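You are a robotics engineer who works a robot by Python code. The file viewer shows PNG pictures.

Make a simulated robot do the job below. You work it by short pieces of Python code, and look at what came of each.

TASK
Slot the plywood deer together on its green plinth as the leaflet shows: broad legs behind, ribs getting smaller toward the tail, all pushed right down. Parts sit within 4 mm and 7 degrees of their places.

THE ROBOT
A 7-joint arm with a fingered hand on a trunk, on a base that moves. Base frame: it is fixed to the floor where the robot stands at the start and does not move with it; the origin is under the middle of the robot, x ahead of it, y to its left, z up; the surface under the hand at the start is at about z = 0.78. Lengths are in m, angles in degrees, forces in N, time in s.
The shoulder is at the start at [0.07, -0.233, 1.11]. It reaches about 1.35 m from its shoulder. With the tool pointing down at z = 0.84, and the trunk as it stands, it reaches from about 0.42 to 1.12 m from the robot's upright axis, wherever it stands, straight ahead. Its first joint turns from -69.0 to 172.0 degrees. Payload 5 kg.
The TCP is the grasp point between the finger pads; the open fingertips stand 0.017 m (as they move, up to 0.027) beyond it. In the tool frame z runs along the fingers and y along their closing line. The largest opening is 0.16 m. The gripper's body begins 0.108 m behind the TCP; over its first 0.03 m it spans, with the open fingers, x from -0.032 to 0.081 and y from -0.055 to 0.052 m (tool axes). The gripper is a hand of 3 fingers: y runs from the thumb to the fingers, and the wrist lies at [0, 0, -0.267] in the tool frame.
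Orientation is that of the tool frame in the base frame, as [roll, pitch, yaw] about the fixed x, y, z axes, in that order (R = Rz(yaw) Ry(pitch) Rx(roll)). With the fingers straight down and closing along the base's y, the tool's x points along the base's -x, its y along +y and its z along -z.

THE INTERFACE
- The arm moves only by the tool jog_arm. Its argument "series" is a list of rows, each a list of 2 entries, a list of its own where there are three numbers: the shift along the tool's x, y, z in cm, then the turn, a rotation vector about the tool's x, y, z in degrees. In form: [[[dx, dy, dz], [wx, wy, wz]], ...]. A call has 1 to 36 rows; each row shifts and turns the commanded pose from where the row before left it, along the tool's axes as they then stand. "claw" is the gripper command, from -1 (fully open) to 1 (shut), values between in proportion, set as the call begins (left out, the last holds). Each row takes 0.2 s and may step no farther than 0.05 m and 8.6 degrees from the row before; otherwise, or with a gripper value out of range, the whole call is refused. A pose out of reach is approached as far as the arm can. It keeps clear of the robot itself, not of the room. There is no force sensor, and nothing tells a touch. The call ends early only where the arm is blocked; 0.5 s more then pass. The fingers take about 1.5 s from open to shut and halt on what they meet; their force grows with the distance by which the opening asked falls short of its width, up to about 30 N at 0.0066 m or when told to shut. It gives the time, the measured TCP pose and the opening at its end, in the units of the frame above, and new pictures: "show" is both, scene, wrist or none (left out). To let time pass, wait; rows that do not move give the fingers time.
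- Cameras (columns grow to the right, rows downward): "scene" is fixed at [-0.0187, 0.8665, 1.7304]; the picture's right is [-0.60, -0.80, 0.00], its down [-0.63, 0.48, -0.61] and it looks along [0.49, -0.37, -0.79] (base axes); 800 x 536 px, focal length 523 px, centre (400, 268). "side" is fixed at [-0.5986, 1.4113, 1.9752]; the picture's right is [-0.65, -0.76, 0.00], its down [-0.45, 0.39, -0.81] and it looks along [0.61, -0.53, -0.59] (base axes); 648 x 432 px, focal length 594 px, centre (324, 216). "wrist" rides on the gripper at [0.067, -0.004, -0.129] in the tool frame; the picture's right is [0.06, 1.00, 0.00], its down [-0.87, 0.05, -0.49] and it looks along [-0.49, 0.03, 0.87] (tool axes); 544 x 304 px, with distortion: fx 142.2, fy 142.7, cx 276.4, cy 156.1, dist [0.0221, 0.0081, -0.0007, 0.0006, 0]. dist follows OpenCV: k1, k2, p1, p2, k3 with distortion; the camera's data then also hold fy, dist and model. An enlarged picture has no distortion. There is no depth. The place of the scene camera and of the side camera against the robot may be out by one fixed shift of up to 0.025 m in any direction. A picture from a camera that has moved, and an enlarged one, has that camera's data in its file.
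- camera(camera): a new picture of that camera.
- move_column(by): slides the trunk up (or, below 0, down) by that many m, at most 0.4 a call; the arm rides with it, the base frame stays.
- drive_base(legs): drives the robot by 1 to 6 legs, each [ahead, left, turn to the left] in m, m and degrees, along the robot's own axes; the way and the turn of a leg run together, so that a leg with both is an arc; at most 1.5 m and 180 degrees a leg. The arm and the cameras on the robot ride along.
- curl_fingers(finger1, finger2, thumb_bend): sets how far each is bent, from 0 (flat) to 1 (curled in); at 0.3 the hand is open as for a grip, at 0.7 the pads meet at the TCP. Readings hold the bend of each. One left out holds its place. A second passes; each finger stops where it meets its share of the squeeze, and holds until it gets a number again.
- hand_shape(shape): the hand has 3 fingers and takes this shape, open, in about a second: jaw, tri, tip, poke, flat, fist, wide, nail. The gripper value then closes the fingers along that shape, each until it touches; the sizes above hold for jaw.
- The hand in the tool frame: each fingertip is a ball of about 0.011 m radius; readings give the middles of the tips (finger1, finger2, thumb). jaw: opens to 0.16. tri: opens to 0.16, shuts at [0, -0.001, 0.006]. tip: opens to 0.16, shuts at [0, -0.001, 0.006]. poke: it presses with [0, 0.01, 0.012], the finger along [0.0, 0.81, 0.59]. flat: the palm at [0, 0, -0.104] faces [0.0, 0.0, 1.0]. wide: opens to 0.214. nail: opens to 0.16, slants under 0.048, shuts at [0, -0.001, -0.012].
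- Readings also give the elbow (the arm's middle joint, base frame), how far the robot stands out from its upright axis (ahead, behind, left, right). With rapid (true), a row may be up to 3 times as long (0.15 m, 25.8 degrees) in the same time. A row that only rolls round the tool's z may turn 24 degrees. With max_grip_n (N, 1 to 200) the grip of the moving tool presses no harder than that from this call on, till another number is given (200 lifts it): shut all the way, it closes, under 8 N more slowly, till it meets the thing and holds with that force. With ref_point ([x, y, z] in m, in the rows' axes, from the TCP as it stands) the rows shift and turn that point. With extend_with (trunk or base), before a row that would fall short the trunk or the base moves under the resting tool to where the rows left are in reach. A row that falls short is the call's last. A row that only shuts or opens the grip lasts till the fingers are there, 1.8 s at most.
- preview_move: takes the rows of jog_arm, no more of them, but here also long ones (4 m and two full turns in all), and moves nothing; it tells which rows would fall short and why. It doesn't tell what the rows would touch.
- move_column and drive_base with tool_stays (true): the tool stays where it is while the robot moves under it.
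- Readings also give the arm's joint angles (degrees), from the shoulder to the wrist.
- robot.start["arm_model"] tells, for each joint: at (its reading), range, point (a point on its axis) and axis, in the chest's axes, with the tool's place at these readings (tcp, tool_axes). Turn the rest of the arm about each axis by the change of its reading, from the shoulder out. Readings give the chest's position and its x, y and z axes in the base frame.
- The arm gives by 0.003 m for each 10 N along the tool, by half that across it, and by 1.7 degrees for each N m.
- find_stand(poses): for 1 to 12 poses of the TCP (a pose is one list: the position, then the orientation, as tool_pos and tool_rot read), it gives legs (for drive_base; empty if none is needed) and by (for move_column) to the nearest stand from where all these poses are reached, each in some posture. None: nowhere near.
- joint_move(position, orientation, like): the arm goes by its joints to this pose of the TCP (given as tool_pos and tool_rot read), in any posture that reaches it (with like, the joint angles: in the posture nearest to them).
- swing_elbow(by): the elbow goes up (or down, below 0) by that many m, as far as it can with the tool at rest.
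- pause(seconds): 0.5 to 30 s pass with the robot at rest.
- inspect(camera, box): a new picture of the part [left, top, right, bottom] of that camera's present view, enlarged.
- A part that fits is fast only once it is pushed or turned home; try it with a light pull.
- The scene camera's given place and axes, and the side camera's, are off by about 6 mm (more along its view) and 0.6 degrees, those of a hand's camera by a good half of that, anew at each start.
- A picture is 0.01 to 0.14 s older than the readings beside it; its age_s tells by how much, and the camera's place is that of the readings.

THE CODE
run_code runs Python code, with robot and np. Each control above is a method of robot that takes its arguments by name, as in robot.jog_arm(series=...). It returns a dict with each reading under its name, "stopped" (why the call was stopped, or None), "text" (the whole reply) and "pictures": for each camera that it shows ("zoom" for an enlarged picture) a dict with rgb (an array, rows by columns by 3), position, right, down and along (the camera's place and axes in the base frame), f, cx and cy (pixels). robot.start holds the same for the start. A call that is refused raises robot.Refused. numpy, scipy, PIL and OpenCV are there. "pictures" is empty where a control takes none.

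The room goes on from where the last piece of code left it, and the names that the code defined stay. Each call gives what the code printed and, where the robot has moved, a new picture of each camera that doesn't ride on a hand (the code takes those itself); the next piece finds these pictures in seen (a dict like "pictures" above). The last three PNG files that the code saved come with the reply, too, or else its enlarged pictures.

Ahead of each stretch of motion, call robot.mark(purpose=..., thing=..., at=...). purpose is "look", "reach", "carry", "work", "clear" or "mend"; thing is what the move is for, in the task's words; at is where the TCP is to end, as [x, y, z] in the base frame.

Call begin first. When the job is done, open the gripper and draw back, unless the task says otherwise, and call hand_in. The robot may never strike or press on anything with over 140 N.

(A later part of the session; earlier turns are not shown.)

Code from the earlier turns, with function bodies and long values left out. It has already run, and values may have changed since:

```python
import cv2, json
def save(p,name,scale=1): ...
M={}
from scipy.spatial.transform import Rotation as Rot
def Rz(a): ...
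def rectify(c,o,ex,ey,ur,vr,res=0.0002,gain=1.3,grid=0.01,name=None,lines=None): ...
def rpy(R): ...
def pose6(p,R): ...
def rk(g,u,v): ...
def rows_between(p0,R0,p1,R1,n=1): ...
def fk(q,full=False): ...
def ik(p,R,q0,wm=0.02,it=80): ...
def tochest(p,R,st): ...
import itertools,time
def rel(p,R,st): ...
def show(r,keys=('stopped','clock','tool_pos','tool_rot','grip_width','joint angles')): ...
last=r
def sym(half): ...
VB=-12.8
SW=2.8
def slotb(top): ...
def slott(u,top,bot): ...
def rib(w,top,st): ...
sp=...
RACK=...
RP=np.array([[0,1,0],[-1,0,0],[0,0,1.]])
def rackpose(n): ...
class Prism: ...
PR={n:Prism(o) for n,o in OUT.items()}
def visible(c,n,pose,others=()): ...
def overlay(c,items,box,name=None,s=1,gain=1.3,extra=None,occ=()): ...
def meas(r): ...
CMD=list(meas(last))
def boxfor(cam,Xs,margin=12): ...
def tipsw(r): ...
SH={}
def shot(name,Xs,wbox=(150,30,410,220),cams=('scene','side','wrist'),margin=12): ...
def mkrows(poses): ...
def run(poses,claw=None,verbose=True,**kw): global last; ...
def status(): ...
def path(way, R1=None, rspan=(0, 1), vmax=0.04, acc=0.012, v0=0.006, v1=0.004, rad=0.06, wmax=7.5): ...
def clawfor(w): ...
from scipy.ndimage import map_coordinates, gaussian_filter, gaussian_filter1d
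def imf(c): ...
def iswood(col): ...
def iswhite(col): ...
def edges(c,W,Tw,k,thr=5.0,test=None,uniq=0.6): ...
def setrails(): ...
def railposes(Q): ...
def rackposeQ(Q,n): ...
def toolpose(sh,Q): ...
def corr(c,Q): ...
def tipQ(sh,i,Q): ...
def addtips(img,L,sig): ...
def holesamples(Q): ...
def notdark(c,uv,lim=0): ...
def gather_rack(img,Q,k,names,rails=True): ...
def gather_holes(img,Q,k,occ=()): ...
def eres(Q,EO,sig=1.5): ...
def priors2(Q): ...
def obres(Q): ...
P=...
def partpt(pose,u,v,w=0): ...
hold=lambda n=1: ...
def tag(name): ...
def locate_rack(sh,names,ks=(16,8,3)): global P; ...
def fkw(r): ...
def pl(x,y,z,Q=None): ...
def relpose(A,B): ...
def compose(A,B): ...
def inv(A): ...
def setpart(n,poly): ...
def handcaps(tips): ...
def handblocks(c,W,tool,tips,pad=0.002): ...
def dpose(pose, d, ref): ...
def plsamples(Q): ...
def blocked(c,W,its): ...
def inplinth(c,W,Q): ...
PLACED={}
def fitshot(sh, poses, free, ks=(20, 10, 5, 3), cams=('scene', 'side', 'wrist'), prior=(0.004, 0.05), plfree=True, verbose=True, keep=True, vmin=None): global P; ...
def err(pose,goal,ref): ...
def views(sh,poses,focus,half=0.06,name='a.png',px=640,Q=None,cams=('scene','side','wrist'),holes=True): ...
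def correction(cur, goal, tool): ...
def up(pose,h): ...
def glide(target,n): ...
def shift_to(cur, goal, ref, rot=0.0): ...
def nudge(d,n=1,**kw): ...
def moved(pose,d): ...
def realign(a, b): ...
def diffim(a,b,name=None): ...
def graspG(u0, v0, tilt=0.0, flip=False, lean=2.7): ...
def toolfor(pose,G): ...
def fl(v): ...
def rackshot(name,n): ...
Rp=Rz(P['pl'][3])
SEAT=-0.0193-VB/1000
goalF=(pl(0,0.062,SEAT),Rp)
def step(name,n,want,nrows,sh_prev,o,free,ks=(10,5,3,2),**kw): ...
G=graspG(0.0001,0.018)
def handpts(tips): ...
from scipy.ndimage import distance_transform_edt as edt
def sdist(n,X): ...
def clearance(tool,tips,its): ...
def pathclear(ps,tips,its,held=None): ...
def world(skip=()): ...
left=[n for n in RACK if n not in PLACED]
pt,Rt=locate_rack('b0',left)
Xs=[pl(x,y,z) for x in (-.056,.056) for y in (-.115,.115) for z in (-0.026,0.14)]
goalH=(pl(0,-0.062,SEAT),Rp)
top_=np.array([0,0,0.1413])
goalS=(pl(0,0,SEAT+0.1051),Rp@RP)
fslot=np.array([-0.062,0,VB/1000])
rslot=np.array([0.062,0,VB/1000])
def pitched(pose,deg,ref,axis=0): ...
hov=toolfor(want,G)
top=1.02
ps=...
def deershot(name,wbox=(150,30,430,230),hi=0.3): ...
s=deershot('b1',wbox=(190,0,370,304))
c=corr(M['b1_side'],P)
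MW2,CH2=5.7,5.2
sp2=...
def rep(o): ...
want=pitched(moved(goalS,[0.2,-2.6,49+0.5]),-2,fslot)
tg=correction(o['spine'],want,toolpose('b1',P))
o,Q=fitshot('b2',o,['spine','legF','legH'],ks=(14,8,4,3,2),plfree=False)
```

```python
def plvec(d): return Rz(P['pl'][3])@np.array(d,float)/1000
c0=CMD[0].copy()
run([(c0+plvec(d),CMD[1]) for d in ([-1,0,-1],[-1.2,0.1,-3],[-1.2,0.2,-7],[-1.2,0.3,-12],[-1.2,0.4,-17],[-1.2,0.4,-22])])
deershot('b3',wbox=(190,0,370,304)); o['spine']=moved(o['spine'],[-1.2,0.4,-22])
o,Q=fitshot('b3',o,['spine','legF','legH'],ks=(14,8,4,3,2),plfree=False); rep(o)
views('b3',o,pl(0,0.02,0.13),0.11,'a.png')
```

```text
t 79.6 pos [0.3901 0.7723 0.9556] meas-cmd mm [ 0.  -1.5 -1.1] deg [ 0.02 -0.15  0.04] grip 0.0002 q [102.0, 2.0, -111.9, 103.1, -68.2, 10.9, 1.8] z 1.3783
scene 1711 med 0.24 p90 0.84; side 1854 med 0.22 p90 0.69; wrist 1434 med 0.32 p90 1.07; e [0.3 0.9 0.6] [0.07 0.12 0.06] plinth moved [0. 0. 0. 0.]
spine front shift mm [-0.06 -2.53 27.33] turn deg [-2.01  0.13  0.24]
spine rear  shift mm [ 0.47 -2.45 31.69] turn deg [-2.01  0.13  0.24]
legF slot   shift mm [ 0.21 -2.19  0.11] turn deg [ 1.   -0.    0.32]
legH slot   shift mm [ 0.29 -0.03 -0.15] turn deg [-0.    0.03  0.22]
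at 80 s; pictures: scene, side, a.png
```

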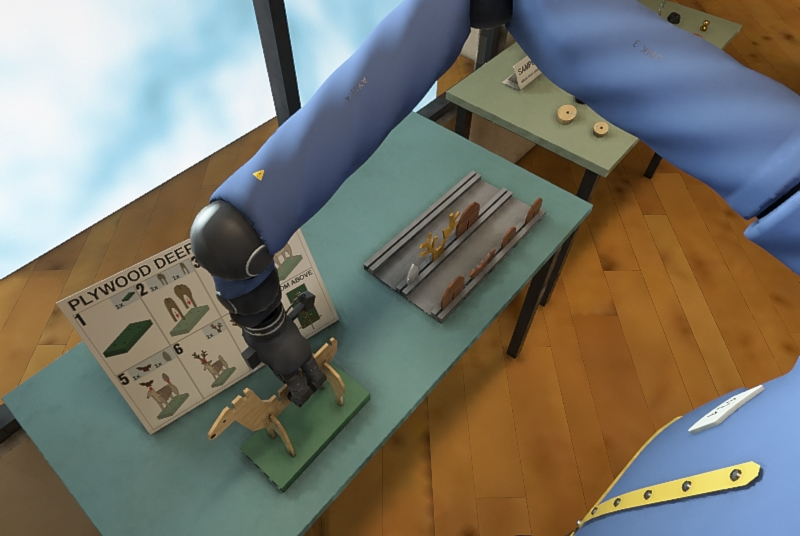

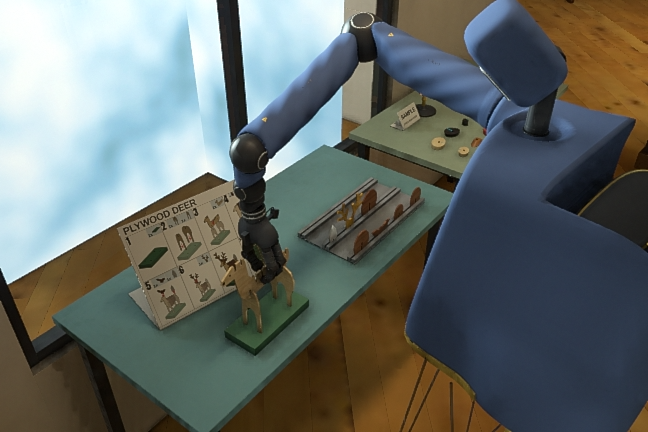

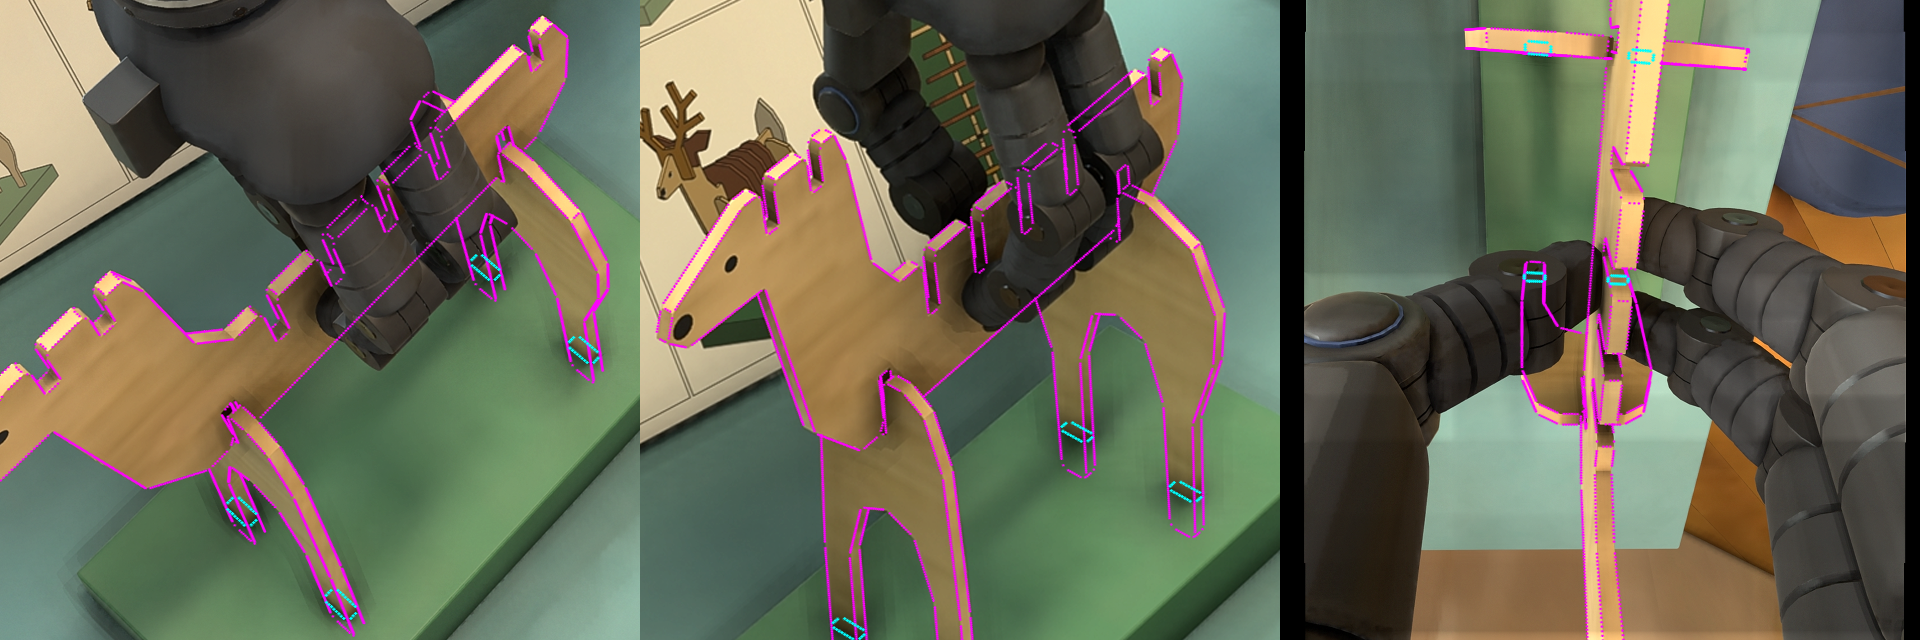

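```python
T_=toolpose('b3',P); cur=o['spine']
ws=[pitched(moved(goalS,[0.1,y,z]),a,fslot) for y,z,a in ((-2.0,24.5,-2),(-1.3,22,-2),(-0.5,20,-1.8),(0,18,-1.2),(0,16,-0.5),(0,13,0),(0,10,0))]
run([correction(cur,w,T_) for w in ws])
deershot('b4',wbox=(190,0,370,304)); o['spine']=ws[-1]; o['legF']=goalF
o,Q=fitshot('b4',o,['spine','legF','legH'],ks=(14,8,4,3,2),plfree=False); rep(o)
views('b4',o,pl(0,0.02,0.13),0.11,'a.png')
```

```text
t 81.3 pos [0.3893 0.776  0.9365] meas-cmd mm [-0.3  1.  -0.8] deg [-0.22 -0.06  0.17] grip 0.0002 q [100.3, 2.8, -112.3, 103.0, -66.5, 9.1, 1.0] z 1.3783
scene 1528 med 0.24 p90 0.81; side 1752 med 0.22 p90 0.73; wrist 1176 med 0.32 p90 0.85; e [-1.  -0.3  2.7] [-0.1   0.1   0.08] plinth moved [0. 0. 0. 0.]
spine front shift mm [-0.27  0.43 11.09] turn deg [-0.24  0.05  0.3 ]
spine rear  shift mm [ 0.38  0.43 11.62] turn deg [-0.24  0.05  0.3 ]
legF slot   shift mm [-0.08  0.3   0.41] turn deg [-0.    0.05  0.4 ]
legH slot   shift mm [0.03 0.29 0.15] turn deg [0.02 0.1  0.05]
at 81 s; pictures: scene, side, a.png
```

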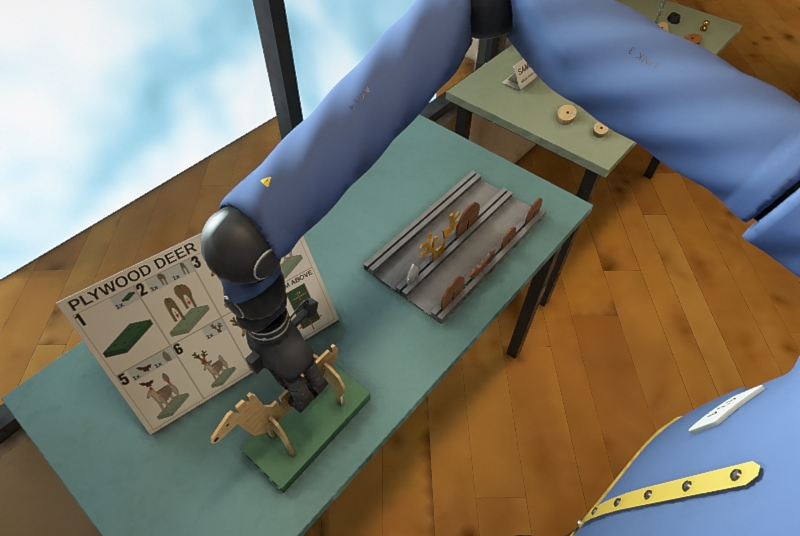

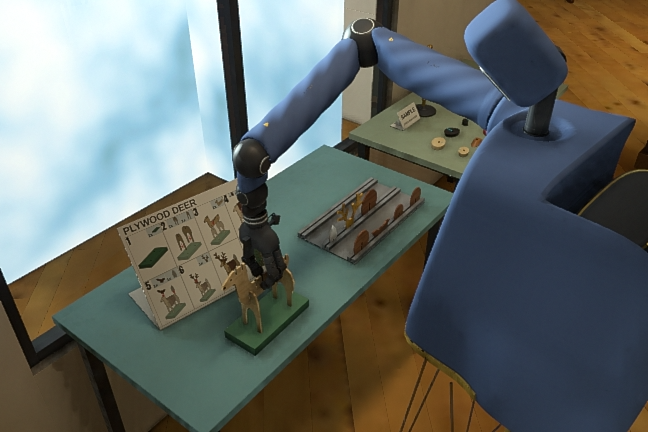

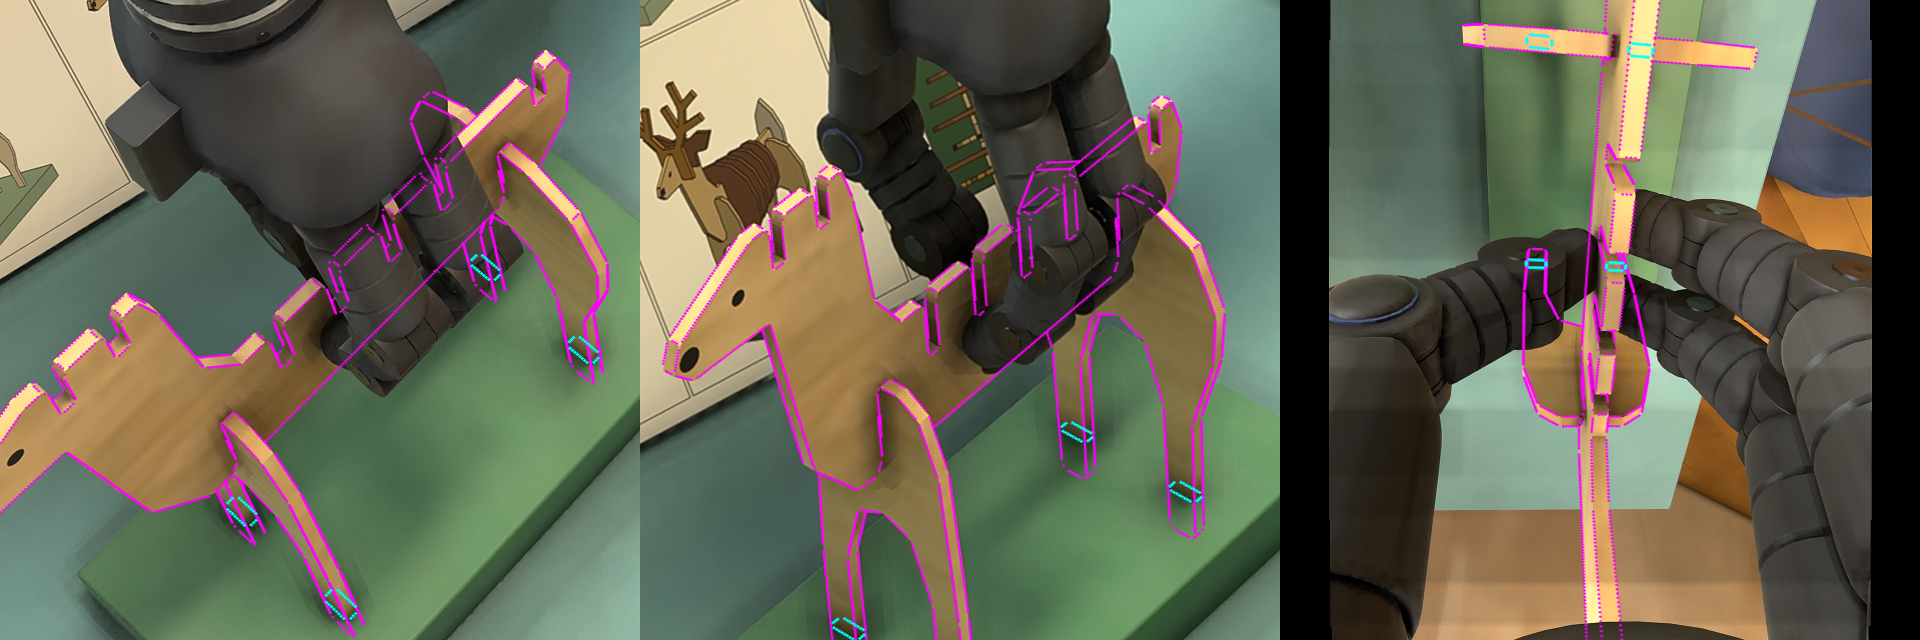

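```python
robot.mark(purpose='work',thing='body: push right down',at=fl(CMD[0]-[0,0,0.0113]))
tgt=(CMD[0]+plvec([0,-0.5,-15]),Rot.from_rotvec(Rp@np.radians([0.2,0,-0.25])).as_matrix()@CMD[1])
run(glide(tgt,5))
deershot('b5',wbox=(190,0,370,304)); o['spine']=goalS
o,Q=fitshot('b5',o,['spine','legF','legH'],ks=(14,8,4,3,2),plfree=False); rep(o)
views('b5',o,pl(0,0.02,0.13),0.11,'a.png')
```

```text
t 82.6 pos [0.3892 0.7752 0.925 ] meas-cmd mm [-0.5  0.7  2.7] deg [0.03 0.21 0.03] grip 0.0004 q [99.2, 3.0, -112.7, 102.6, -65.9, 8.4, 0.9] z 1.3787
scene 1525 med 0.26 p90 0.81; side 1681 med 0.22 p90 0.71; wrist 1134 med 0.30 p90 0.83; e [-0.1  0.3  1.2] [-0.1   0.    0.06] plinth moved [0. 0. 0. 0.]
spine front shift mm [ 0.12  0.34 -0.44] turn deg [-0.07  0.15 -0.09]
spine rear  shift mm [-0.08  0.34 -0.29] turn deg [-0.07  0.15 -0.09]
legF slot   shift mm [ 0.26  0.27 -0.36] turn deg [-0.03  0.14  0.41]
legH slot   shift mm [ 0.13  0.22 -0.56] turn deg [-0.1  -0.06  0.09]
at 83 s; pictures: scene, side, a.png
```

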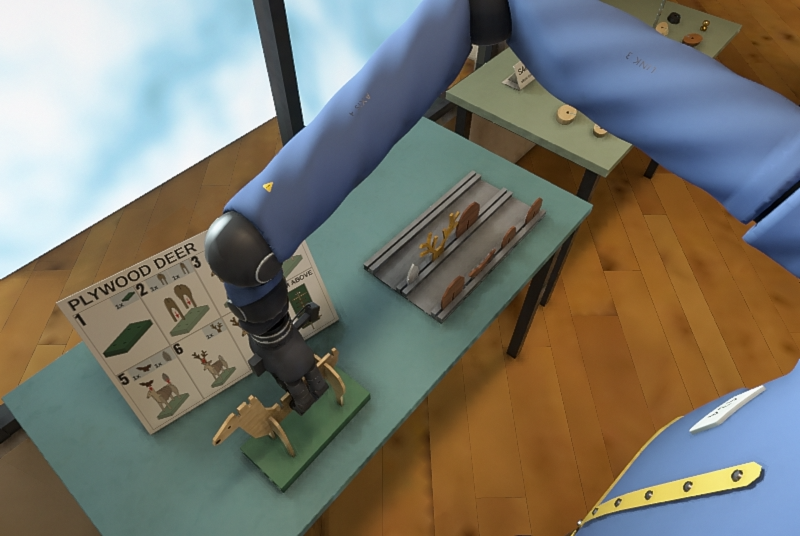

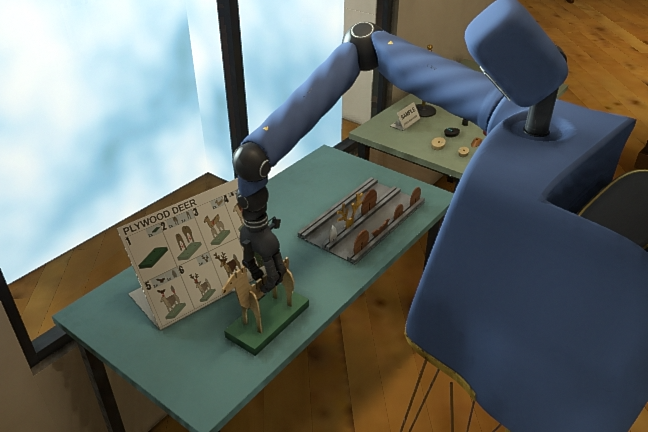

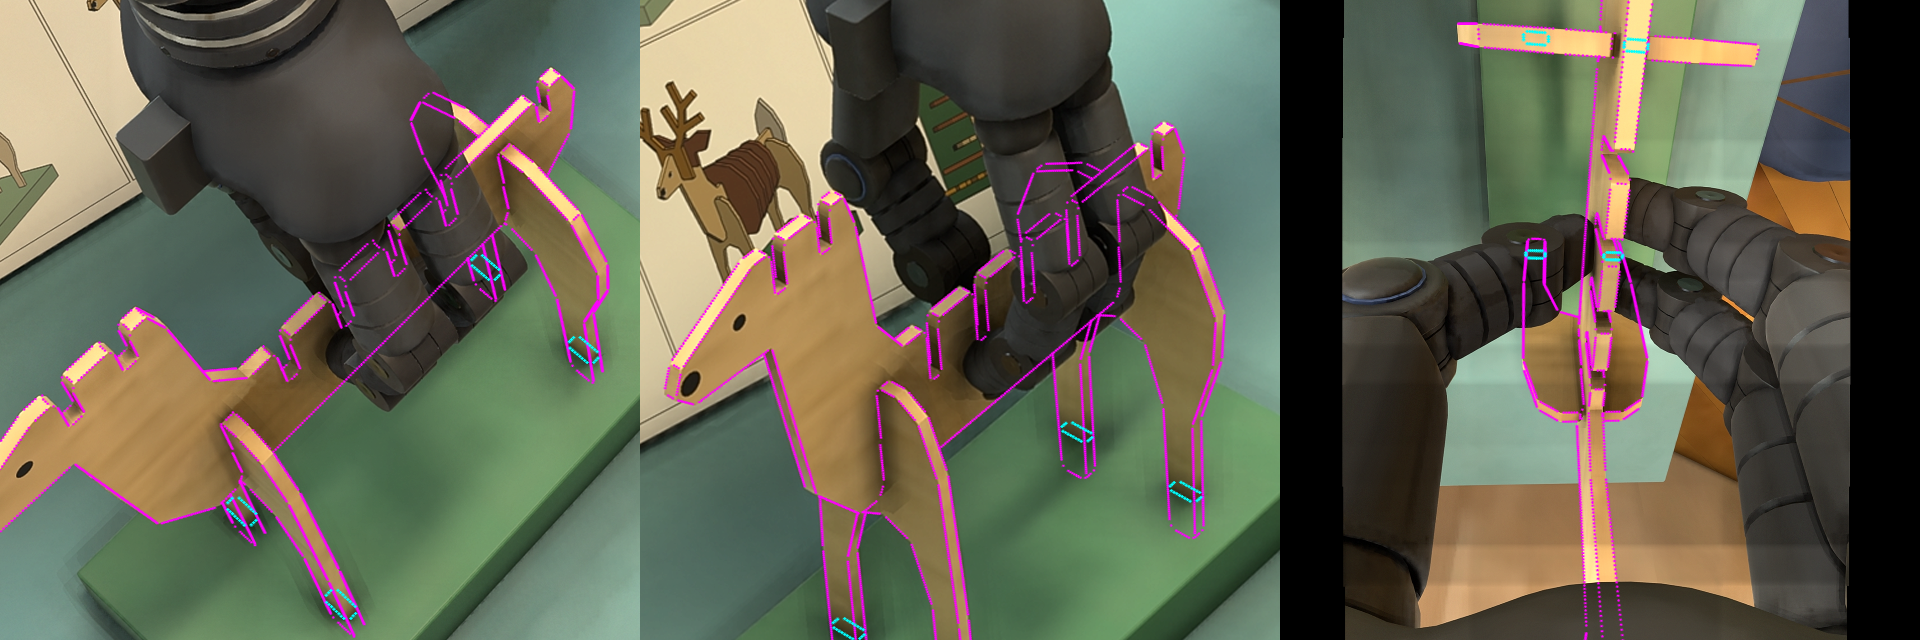

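```python
PLACED.update(o)
_hc=handcaps
def handcaps(tips):
    caps=_hc(tips); tips=np.array(tips,float)
    for i in (0,1): q=tips[i]+[0,0.0045,0.0085]; caps.append((q,q,0.0045))
    q=tips[2]+[0,-0.008,0.0065]; caps.append((q,q,0.0045))
    return caps
def tipsat(w):
    if w is None: return np.array([[.015,.0116,.0058],[-.015,.0116,.0058],[0,-.0097,.004]])
    return np.array([[.015,w/2+.0103,.006],[-.015,w/2+.0103,.006],[0,-w/2-.0118,.005]])
SLOT={'rib1':(-76.2,19.2,34.5),'rib2':(-52.2,19.2,29.8),'rib3':(-28.2,19.2,24.8),'rib4':(-4.2,19.2,18.8),'tail':(41.8,27.2,4.6),'ears':(-120.2,107.2,3.0),'antl':(-141,105.1,4.5)}
def goalfor(n,spine,turn=1):
    u,vb,st=SLOT[n]; R=spine[1]@RP.T@(np.eye(3) if turn>0 else np.diag([-1.,-1,1]))
    return partpt(spine,(u+40.3)/1000,vb/1000)-R@np.array([0,0,st/1000]),R
_IN={}
def indist(n,uv):
    pr=PR[n]
    if n not in _IN or _IN[n][0] is not pr:
        lo=pr.poly.min(0)-0.02; sz=((pr.poly.max(0)+0.02-lo)/0.0002).astype(int); m=np.zeros(sz[::-1],np.uint8)
        cv2.fillPoly(m,[np.round((pr.poly-lo)/0.0002*16).astype(np.int32)],1,shift=4); _IN[n]=(pr,lo,(edt(m)-edt(1-m))*0.0002)
    _,lo,Dm=_IN[n]; ij=(np.atleast_2d(uv)-lo)/0.0002
    return map_coordinates(Dm,[ij[:,1],ij[:,0]],order=1,cval=-0.02)
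def contacts(G): 
    X=(tipsat(None)-G[0])@G[1]; return X[:,[0,2]]
HP={w:handpts(tipsat(w)) for w in (None,0.011,0.022)}
def clr(tool,w,its):
    pts,rs=HP[w]; W=pts@tool[1].T+tool[0]
    return min(float(np.min(sdist(n,(W-p)@R)-rs)) for n,(p,R) in its)
def search(n,have,tilts,margin=0.0045,need=0.001,turns=(1,-1),top=6):
    res=[]; pr=PR[n]; rp=rackposeQ(P,n)
    rk_its=[(m,rackposeQ(P,m)) for m in RACK if m not in have and m!=n and m not in PLACED]+railposes(P)
    for turn in turns:
        goal=goalfor(n,goalS,turn); its=[('spine',goalS),('legF',goalF),('legH',goalH)]+[(m,goalfor(m,goalS)) for m in have]
        for tilt in tilts:
            best=None
            U,V=np.meshgrid(np.arange(-0.06,0.061,0.001),np.arange(0.012,pr.poly[:,1].max(),0.001)); UV=np.c_[U.ravel(),V.ravel()]
            off=contacts(graspG(0,0,tilt)); mg=np.min([indist(n,UV+c) for c in off],0)
            cand=UV[mg>=margin]; mgc=mg[mg>=margin]
            if len(cand)==0: continue
            keep=np.argsort(mgc)[:150]
            for (u0,v0),m_ in zip(cand[keep],mgc[keep]):
                G_=graspG(u0,v0,tilt)
                for h in np.arange(0,(best[0] if best else 0.03)+1e-6,0.002):
                    T_=toolfor(up(goal,h),G_); c_=clr(T_,0.011,its)
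                    if c_>=need:
                        c_=min(c_,clr(T_,None,its))
                        if c_<need: continue
                        cr=min(clr(toolfor(rp,G_),None,rk_its),clr(toolfor(rp,G_),0.022,rk_its))
                        if cr>0.002 and (best is None or (h,-min(c_,0.004)-m_)<(best[0],-min(best[1],0.004)-best[4])): best=(h,c_,u0,v0,m_,cr)
                        break
            if best: res.append((turn,tilt)+tuple(np.round(np.array(best)*1000,1)))
    res.sort(key=lambda r:(r[2],abs(r[1])))
    print(n,'(turn,tilt,h,clear,u0,v0,margin,rackclear)')
    for r in res[:top]: print('   ',[float(x) for x in r])
t0=time.time()
search('rib4',[],(0,15,-15,30,-30,45,-45,60),top=10); print(time.time()-t0)
search('rib3',['rib4'],(0,20,-20,40,-40),top=10); print(time.time()-t0)
```

```text
rib4 (turn,tilt,h,clear,u0,v0,margin,rackclear)
    [1.0, 0.0, 18.0, 1.5, 0.0, 39.0, 4.7, 23.3]
    [-1.0, 0.0, 18.0, 1.5, 0.0, 39.0, 4.7, 23.3]
    [1.0, 15.0, 18.0, 1.6, 3.0, 39.0, 4.8, 22.3]
    [1.0, -15.0, 18.0, 1.6, -3.0, 39.0, 4.8, 20.6]
    [-1.0, 15.0, 18.0, 1.6, 3.0, 39.0, 4.8, 22.3]
    [-1.0, -15.0, 18.0, 1.6, -3.0, 39.0, 4.8, 20.6]
    [-1.0, 60.0, 18.0, 1.3, 15.0, 31.0, 4.9, 7.4]
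    [1.0, 30.0, 20.0, 2.6, 8.0, 37.0, 4.7, 17.6]
    [1.0, -30.0, 20.0, 2.6, -8.0, 37.0, 4.7, 17.6]
    [-1.0, 30.0, 20.0, 2.6, 8.0, 37.0, 4.7, 17.6]
8.174599885940552
rib3 (turn,tilt,h,clear,u0,v0,margin,rackclear)
    [1.0, 0.0, 14.0, 1.3, 0.0, 53.0, 4.7, 24.0]
    [-1.0, 0.0, 18.0, 2.0, 0.0, 53.0, 4.7, 24.0]
    [1.0, 20.0, 18.0, 1.3, 11.0, 47.0, 4.7, 24.0]
    [1.0, -20.0, 18.0, 1.3, -11.0, 47.0, 4.7, 24.0]
    [-1.0, 20.0, 20.0, 1.3, 7.0, 49.0, 6.2, 24.0]
    [-1.0, -20.0, 20.0, 1.3, -7.0, 49.0, 6.2, 24.0]
    [-1.0, 40.0, 20.0, 1.3, 14.0, 47.0, 5.0, 24.0]
    [-1.0, -40.0, 20.0, 1.0, -13.0, 47.0, 5.2, 24.0]
    [1.0, 40.0, 22.0, 1.1, 15.0, 47.0, 4.6, 24.0]
    [1.0, -40.0, 22.0, 1.1, -15.0, 47.0, 4.6, 24.0]
15.314582824707031
at 83 s; pictures: none, as the robot has not moved
```

```python
t0=time.time()
search('rib2',['rib4','rib3'],(0,20,-20,40,-40),top=10)
search('rib1',['rib4','rib3','rib2'],(0,20,-20,40,-40),top=10); print(time.time()-t0)
ribs=['rib1','rib2','rib3','rib4']
search('ears',ribs,(0,10,-10,20,-20,30,-30),margin=0.0035,top=10)
search('tail',ribs+['ears'],(0,30,-30,60,-60,75,-75),margin=0.002,top=10)
search('antl',ribs+['ears','tail'],(0,10,-10,20,-20,30,-30,45,-45,60,-60),margin=0.003,top=14); print(time.time()-t0)
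```

```text
rib2 (turn,tilt,h,clear,u0,v0,margin,rackclear)
    [-1.0, 0.0, 18.0, 1.7, 0.0, 63.0, 4.9, 24.0]
    [1.0, 20.0, 20.0, 1.4, 12.0, 57.0, 5.6, 17.9]
    [1.0, -20.0, 20.0, 1.4, -12.0, 57.0, 5.6, 24.0]
    [-1.0, 20.0, 20.0, 2.5, 9.0, 60.0, 5.3, 18.5]
    [-1.0, -20.0, 20.0, 2.5, -9.0, 60.0, 5.4, 24.0]
    [-1.0, 40.0, 20.0, 1.1, 18.0, 56.0, 4.5, 19.7]
    [-1.0, -40.0, 20.0, 1.0, -14.0, 57.0, 4.6, 24.0]
    [1.0, 40.0, 22.0, 1.5, 20.0, 55.0, 4.6, 20.3]
    [1.0, -40.0, 22.0, 1.5, -20.0, 55.0, 4.6, 24.0]
rib1 (turn,tilt,h,clear,u0,v0,margin,rackclear)
    [1.0, 20.0, 16.0, 1.0, 15.0, 69.0, 4.7, 24.0]
    [1.0, -20.0, 16.0, 1.0, -15.0, 69.0, 4.7, 8.5]
    [1.0, 40.0, 18.0, 1.1, 25.0, 65.0, 4.7, 24.0]
    [1.0, -40.0, 18.0, 1.1, -25.0, 65.0, 4.7, 2.7]
    [-1.0, 40.0, 20.0, 2.5, 25.0, 65.0, 4.7, 24.0]
    [-1.0, -40.0, 20.0, 2.5, -25.0, 65.0, 4.7, 2.7]
22.0992169380188
ears (turn,tilt,h,clear,u0,v0,margin,rackclear)
    [1.0, 20.0, 0.0, 2.2, -30.0, 20.0, 3.8, 2.3]
    [1.0, -20.0, 0.0, 2.2, 30.0, 20.0, 3.8, 2.3]
    [-1.0, 20.0, 2.0, 1.4, -30.0, 20.0, 3.8, 2.3]
    [-1.0, -20.0, 2.0, 1.4, 30.0, 20.0, 3.8, 2.3]
    [1.0, 10.0, 8.0, 1.0, -27.0, 20.0, 3.9, 4.5]
    [1.0, -10.0, 8.0, 1.0, 27.0, 20.0, 3.9, 4.5]
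    [-1.0, 10.0, 8.0, 1.0, -27.0, 20.0, 3.9, 4.5]
    [-1.0, -10.0, 8.0, 1.0, 27.0, 20.0, 3.9, 4.5]
    [1.0, 0.0, 12.0, 2.0, 24.0, 18.0, 3.7, 4.9]
    [-1.0, 0.0, 12.0, 2.0, 24.0, 18.0, 3.7, 4.9]
tail (turn,tilt,h,clear,u0,v0,margin,rackclear)
    [1.0, -60.0, 0.0, 1.2, -7.0, 34.0, 2.5, 10.4]
    [1.0, -75.0, 4.0, 1.7, -12.0, 28.0, 2.2, 2.9]
    [-1.0, -60.0, 6.0, 1.7, -6.0, 37.0, 2.5, 13.4]
    [1.0, -30.0, 8.0, 1.8, -2.0, 27.0, 2.2, 7.6]
    [-1.0, -30.0, 8.0, 2.1, -2.0, 27.0, 2.2, 7.6]
    [-1.0, -75.0, 8.0, 1.5, -4.0, 38.0, 2.3, 12.9]
    [-1.0, 0.0, 14.0, 1.1, 0.0, 19.0, 2.2, 5.9]
    [1.0, 0.0, 16.0, 1.7, 0.0, 19.0, 2.2, 5.9]
antl (turn,tilt,h,clear,u0,v0,margin,rackclear)
    [1.0, 0.0, 0.0, 13.4, -35.0, 59.0, 3.6, 24.0]
    [-1.0, 0.0, 0.0, 13.2, -35.0, 59.0, 3.6, 24.0]
    [1.0, 10.0, 0.0, 12.9, 35.0, 61.0, 4.1, 24.0]
    [1.0, -10.0, 0.0, 12.9, -34.0, 61.0, 4.1, 24.0]
    [-1.0, 10.0, 0.0, 15.1, 35.0, 61.0, 4.1, 24.0]
    [-1.0, -10.0, 0.0, 15.1, -34.0, 61.0, 4.1, 24.0]
    [1.0, 20.0, 0.0, 4.0, -41.0, 55.0, 4.2, 24.0]
    [1.0, -20.0, 0.0, 4.0, 41.0, 55.0, 4.2, 24.0]
    [-1.0, 20.0, 0.0, 8.3, -38.0, 54.0, 4.2, 24.0]
    [-1.0, -20.0, 0.0, 8.3, 38.0, 54.0, 4.2, 24.0]
    [1.0, 30.0, 0.0, 24.1, -52.0, 85.0, 3.4, 24.0]
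    [1.0, -30.0, 0.0, 24.1, 52.0, 85.0, 3.3, 24.0]
    [-1.0, 30.0, 0.0, 7.5, -39.0, 53.0, 3.5, 24.0]
    [-1.0, -30.0, 0.0, 7.5, 39.0, 53.0, 3.6, 24.0]
52.09022569656372
at 83 s; pictures: none, as the robot has not moved
```

```python
robot.mark(purpose='clear',thing='body',at=fl(CMD[0]+[0,0,0.12]))
nudge([0,0,2.5],4,claw=clawfor(0.035))
pre=rk(2,.0596,.125); Rr0=toolfor(rackposeQ(P,'rib4'),graspG(0,0.045))[1]
ps=path([np.r_[CMD[0][:2],1.02],np.r_[0.43,0.55,1.02],pre+[0,0.03,0.04],pre],Rr0,rspan=(0.2,0.9),rad=[0.03,0.15,0.04],acc=0.008)
print(len(ps),robot.preview_move(series=mkrows(ps))['text'])
pc=pathclear(ps,last['fingertips'],world()); print(pc)
assert min(pc.values())>6
robot.mark(purpose='reach',thing='smallest rib',at=fl(rk(2,.0596,.05)))
run(ps)
last=robot.hand_shape(shape='tip'); print(last['text'])
s=shot('t0',np.vstack([tipsw(last),rk(2,.06,0),last['tool_pos']+np.array([0,0,0.13])]),wbox=(120,30,430,250)); tag('t0')
save(s['scene'],'a.png'); save(s['wrist'],'b.png',0.6)
```

```text
t 84.7 pos [0.387  0.7755 0.9232] meas-cmd mm [-2.7  1.  -1.6] deg [0.02 0.21 0.13] grip 0.0355 q [99.4, 2.8, -113.2, 102.7, -65.3, 8.4, 1.1] z 1.3802
22 every row is in reach
fingertips at the last pose, as now bent (base frame): [[0.452, 0.142, 0.918], [0.446, 0.171, 0.918], [0.506, 0.168, 0.916]]
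{'legH': 24.0, 'spine': 13.1, 'rib2': 24.0, 'rib3': 24.0, 'rib4': 24.0, 'ears': 24.0, 'rail': 24.0}
t 90.2 pos [0.4775 0.1605 0.9234] meas-cmd mm [ 0.4 -1.5 -0.6] deg [ 0.04 -0.2   0.31] grip 0.0356 q [107.7, 60.9, -126.3, 111.6, -69.7, 1.8, -49.0] z 1.3801
clock: 91.1
tool_pos: [0.4775, 0.1606, 0.9234]
tool_rot: [177.5, 0.0, -78.1]
grip_width: 0.1583
shape: tip
bend: [0.32, 0.31, 0.32]
fingertips: [[0.0146, 0.0864, 0.0064], [-0.0147, 0.0873, 0.0076], [0.0001, -0.0897, 0.0052]]
joint angles: [107.7, 60.9, -126.3, 111.6, -69.7, 1.8, -49.0]
elbow: [0.215, -0.1201, 1.4521]
trunk travel left (down, up): [-0.769, 0.171]
robot x, y, heading: [-0.2054, 0.5574, 5.0]
stands out: [0.751, 0.28, 0.28, 0.815]
chest position: [-0.1991, 0.5515, 1.3801]
chest axes: [[0.9963, 0.0864, -0.0038], [-0.0864, 0.9962, 0.0053], [0.0042, -0.005, 1.0]]
at 91 s; pictures: scene, side, a.png, b.png
```

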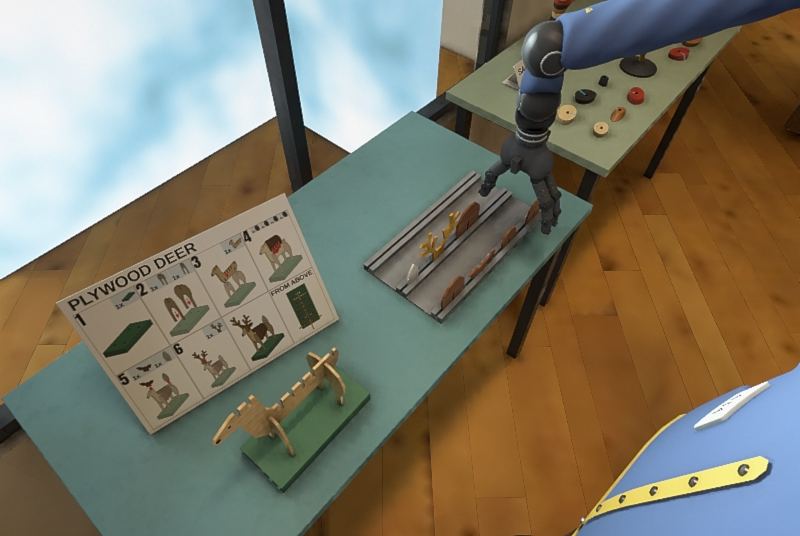

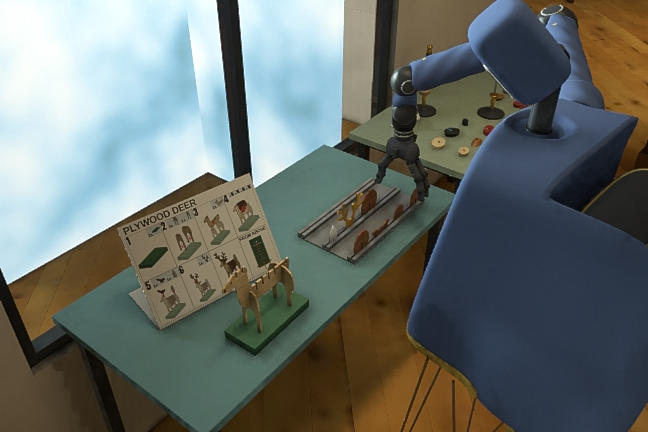

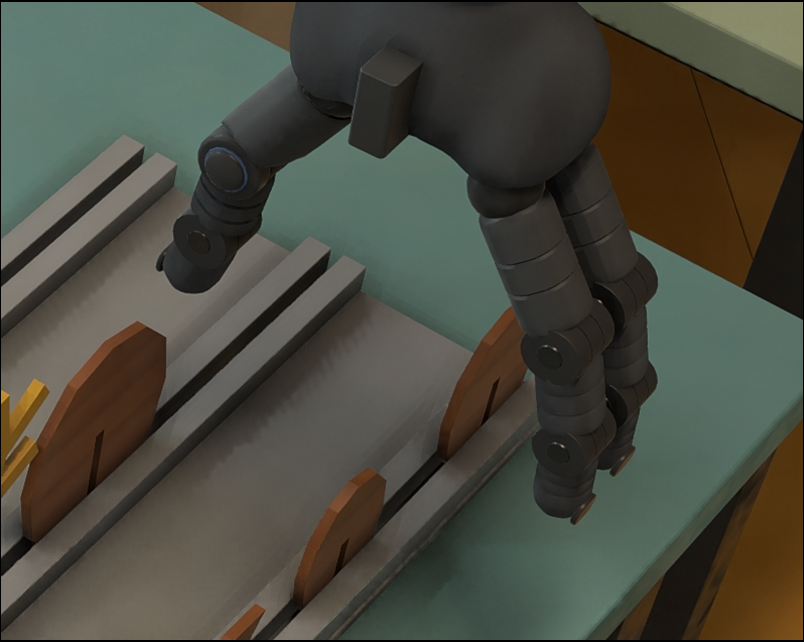

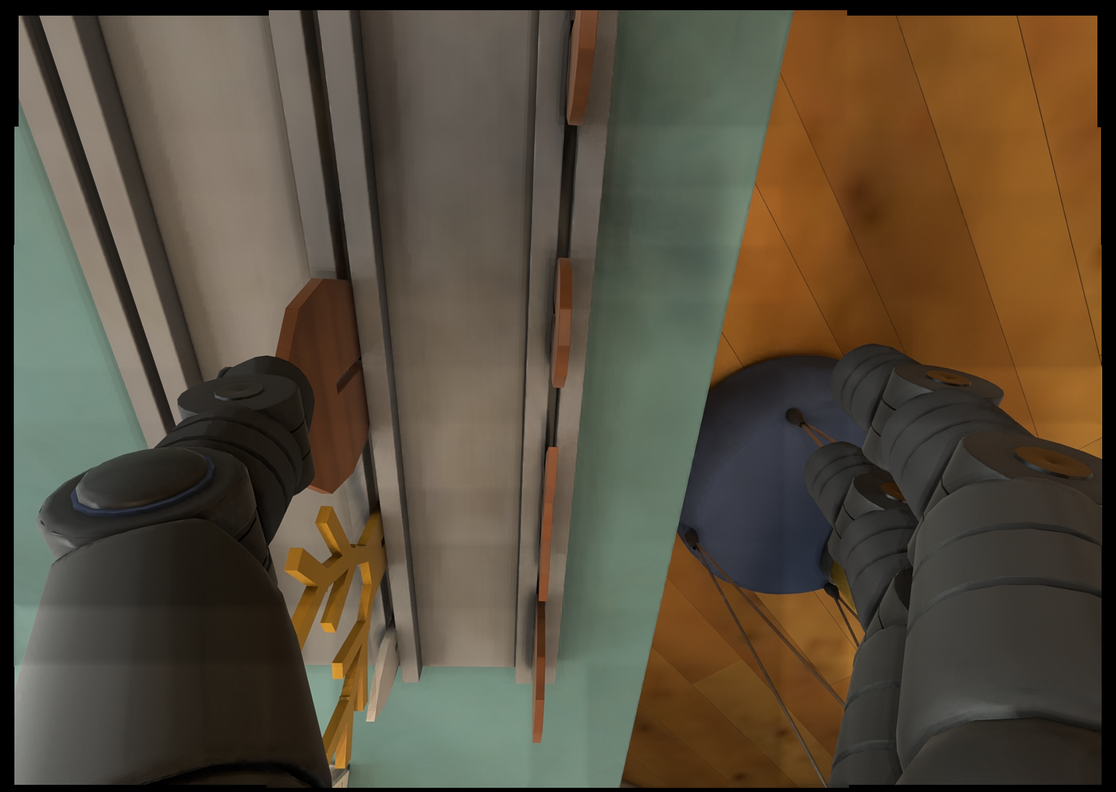

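```python
ps=glide((rk(2,.0596,.075),Rr0),6)
run(ps,claw=clawfor(0.022)); print(last['fingertips'],last['bend'],last['shape'])
s=shot('t1',np.vstack([tipsw(last),rk(2,.06,0),last['tool_pos']+np.array([0,0,0.13])]),wbox=(150,30,430,230)); tag('t1')
pt,Rt=locate_rack('t1',[n for n in RACK if n not in PLACED]); print('true-cmd',np.round((pt-CMD[0])*1000,1))
save(s['side'],'a.png',1.4); save(s['wrist'],'b.png',0.6)
```

```text
t 92.8 pos [0.4785 0.1621 0.8731] meas-cmd mm [ 1.4  0.1 -0.9] deg [ 0.14 -0.18  0.31] grip 0.0602 q [102.4, 60.5, -124.7, 109.7, -67.4, -0.9, -50.1] z 1.372
[[0.0149, 0.0341, 0.0057], [-0.0153, 0.033, 0.0067], [0.0003, -0.0493, 0.0053]] [0.58, 0.58, 0.52] tip
t1 n 1612 med 0.38 e mm/deg [ 0.88 -0.67  0.79] [-0.03  0.04 -0.03]
true-cmd [ 2.3 -0.6 -0.1]
at 93 s; pictures: scene, side, a.png, b.png
```

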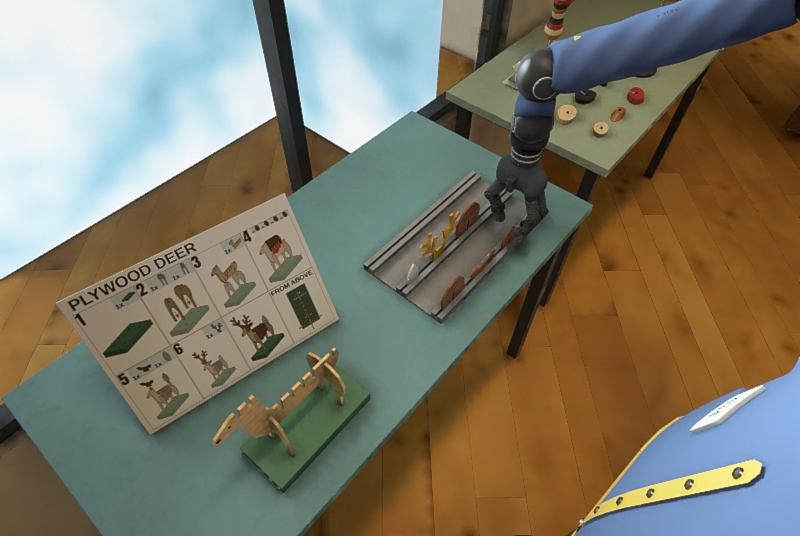

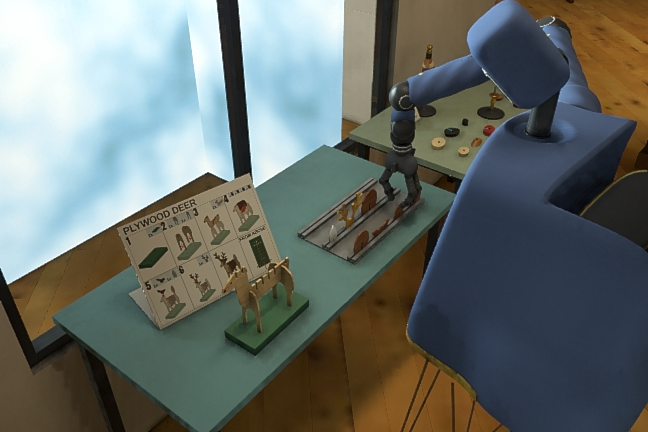

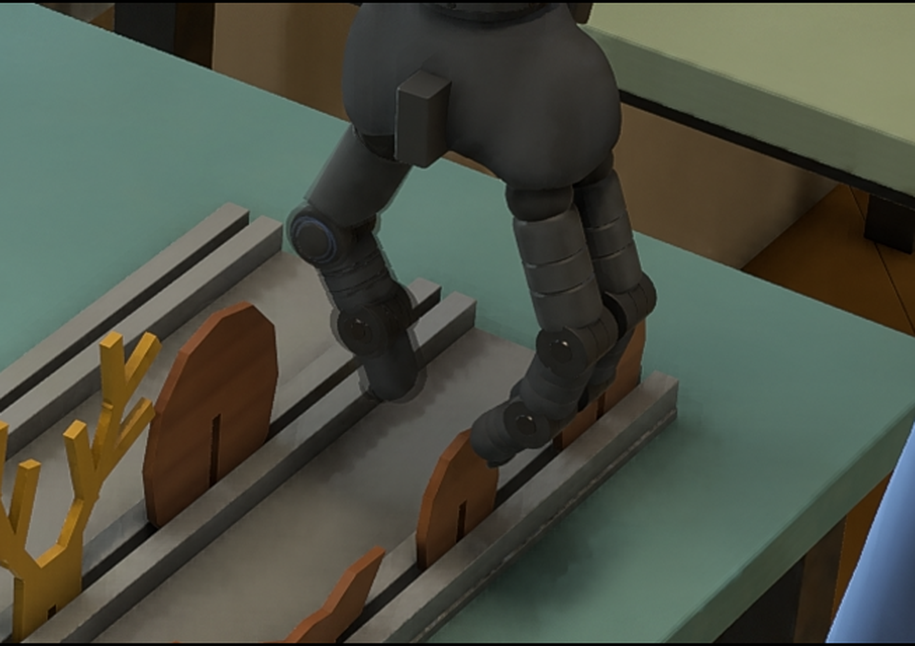

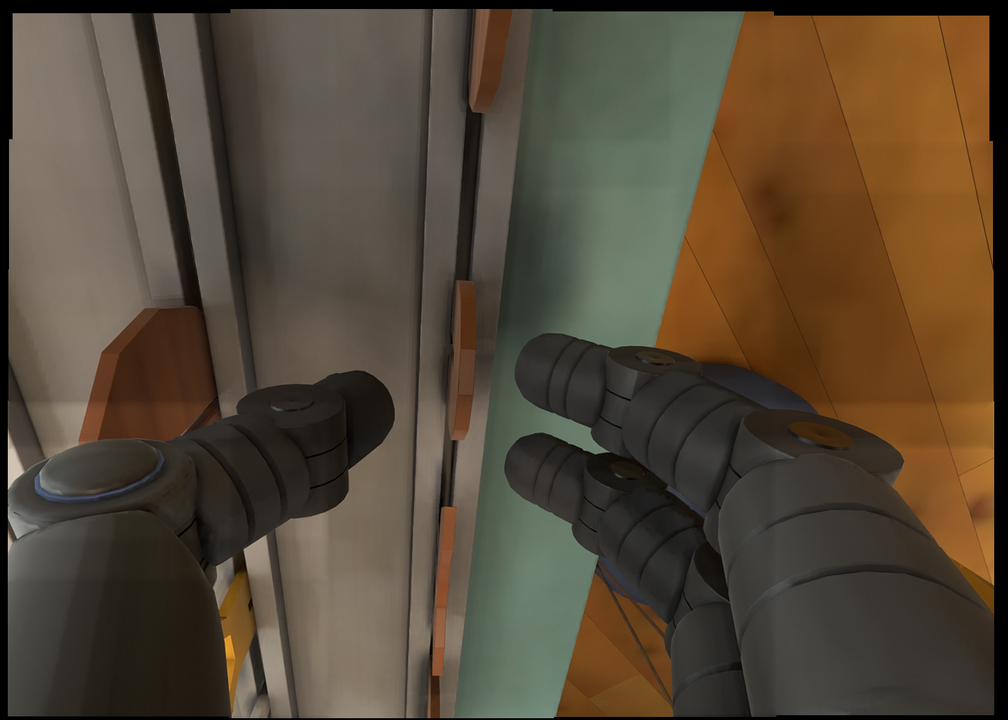

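```python
G=graspG(0,0.0395); pose4=rackposeQ(P,'rib4'); tg=toolfor(pose4,G)
off=pt-CMD[0]
run(glide((tg[0]-off*0.8,tg[1]),4)); print(last['fingertips'])
s=rackshot('r4_0'.replace('_',''),'rib4')
pt,Rt=locate_rack('r40',[n for n in RACK if n not in PLACED])
def tipsonpart(sh,pose,n):
    X=(np.array([tipQ(sh,i,P) for i in range(3)])-pose[0])@pose[1]
    print('tips in part frame mm',np.round(X*1000,1).tolist(),'margins',np.round(indist(n,X[:,[0,2]])*1000,1))
tipsonpart('r40',pose4,'rib4')
save(s['side'],'a.png',1.4)
```

```text
t 94.8 pos [0.4769 0.1636 0.8423] meas-cmd mm [ 0.4  0.9 -1.2] deg [ 0.04 -0.2   0.41] grip 0.0209 q [94.8, 60.4, -120.3, 107.4, -66.4, -4.0, -51.7] z 1.3872
[[0.0143, 0.0215, 0.0065], [-0.0142, 0.0217, 0.0066], [0.0004, -0.0231, 0.005]]
r40 n 1147 med 0.44 e mm/deg [ 0.65 -0.3   0.6 ] [ 0.12  0.1  -0.03]
tips in part frame mm [[13.2, -20.8, 38.4], [-15.3, -21.2, 38.3], [-1.0, 23.8, 37.9]] margins [ 6.3  4.7 12.3]
at 95 s; pictures: scene, side, a.png
```

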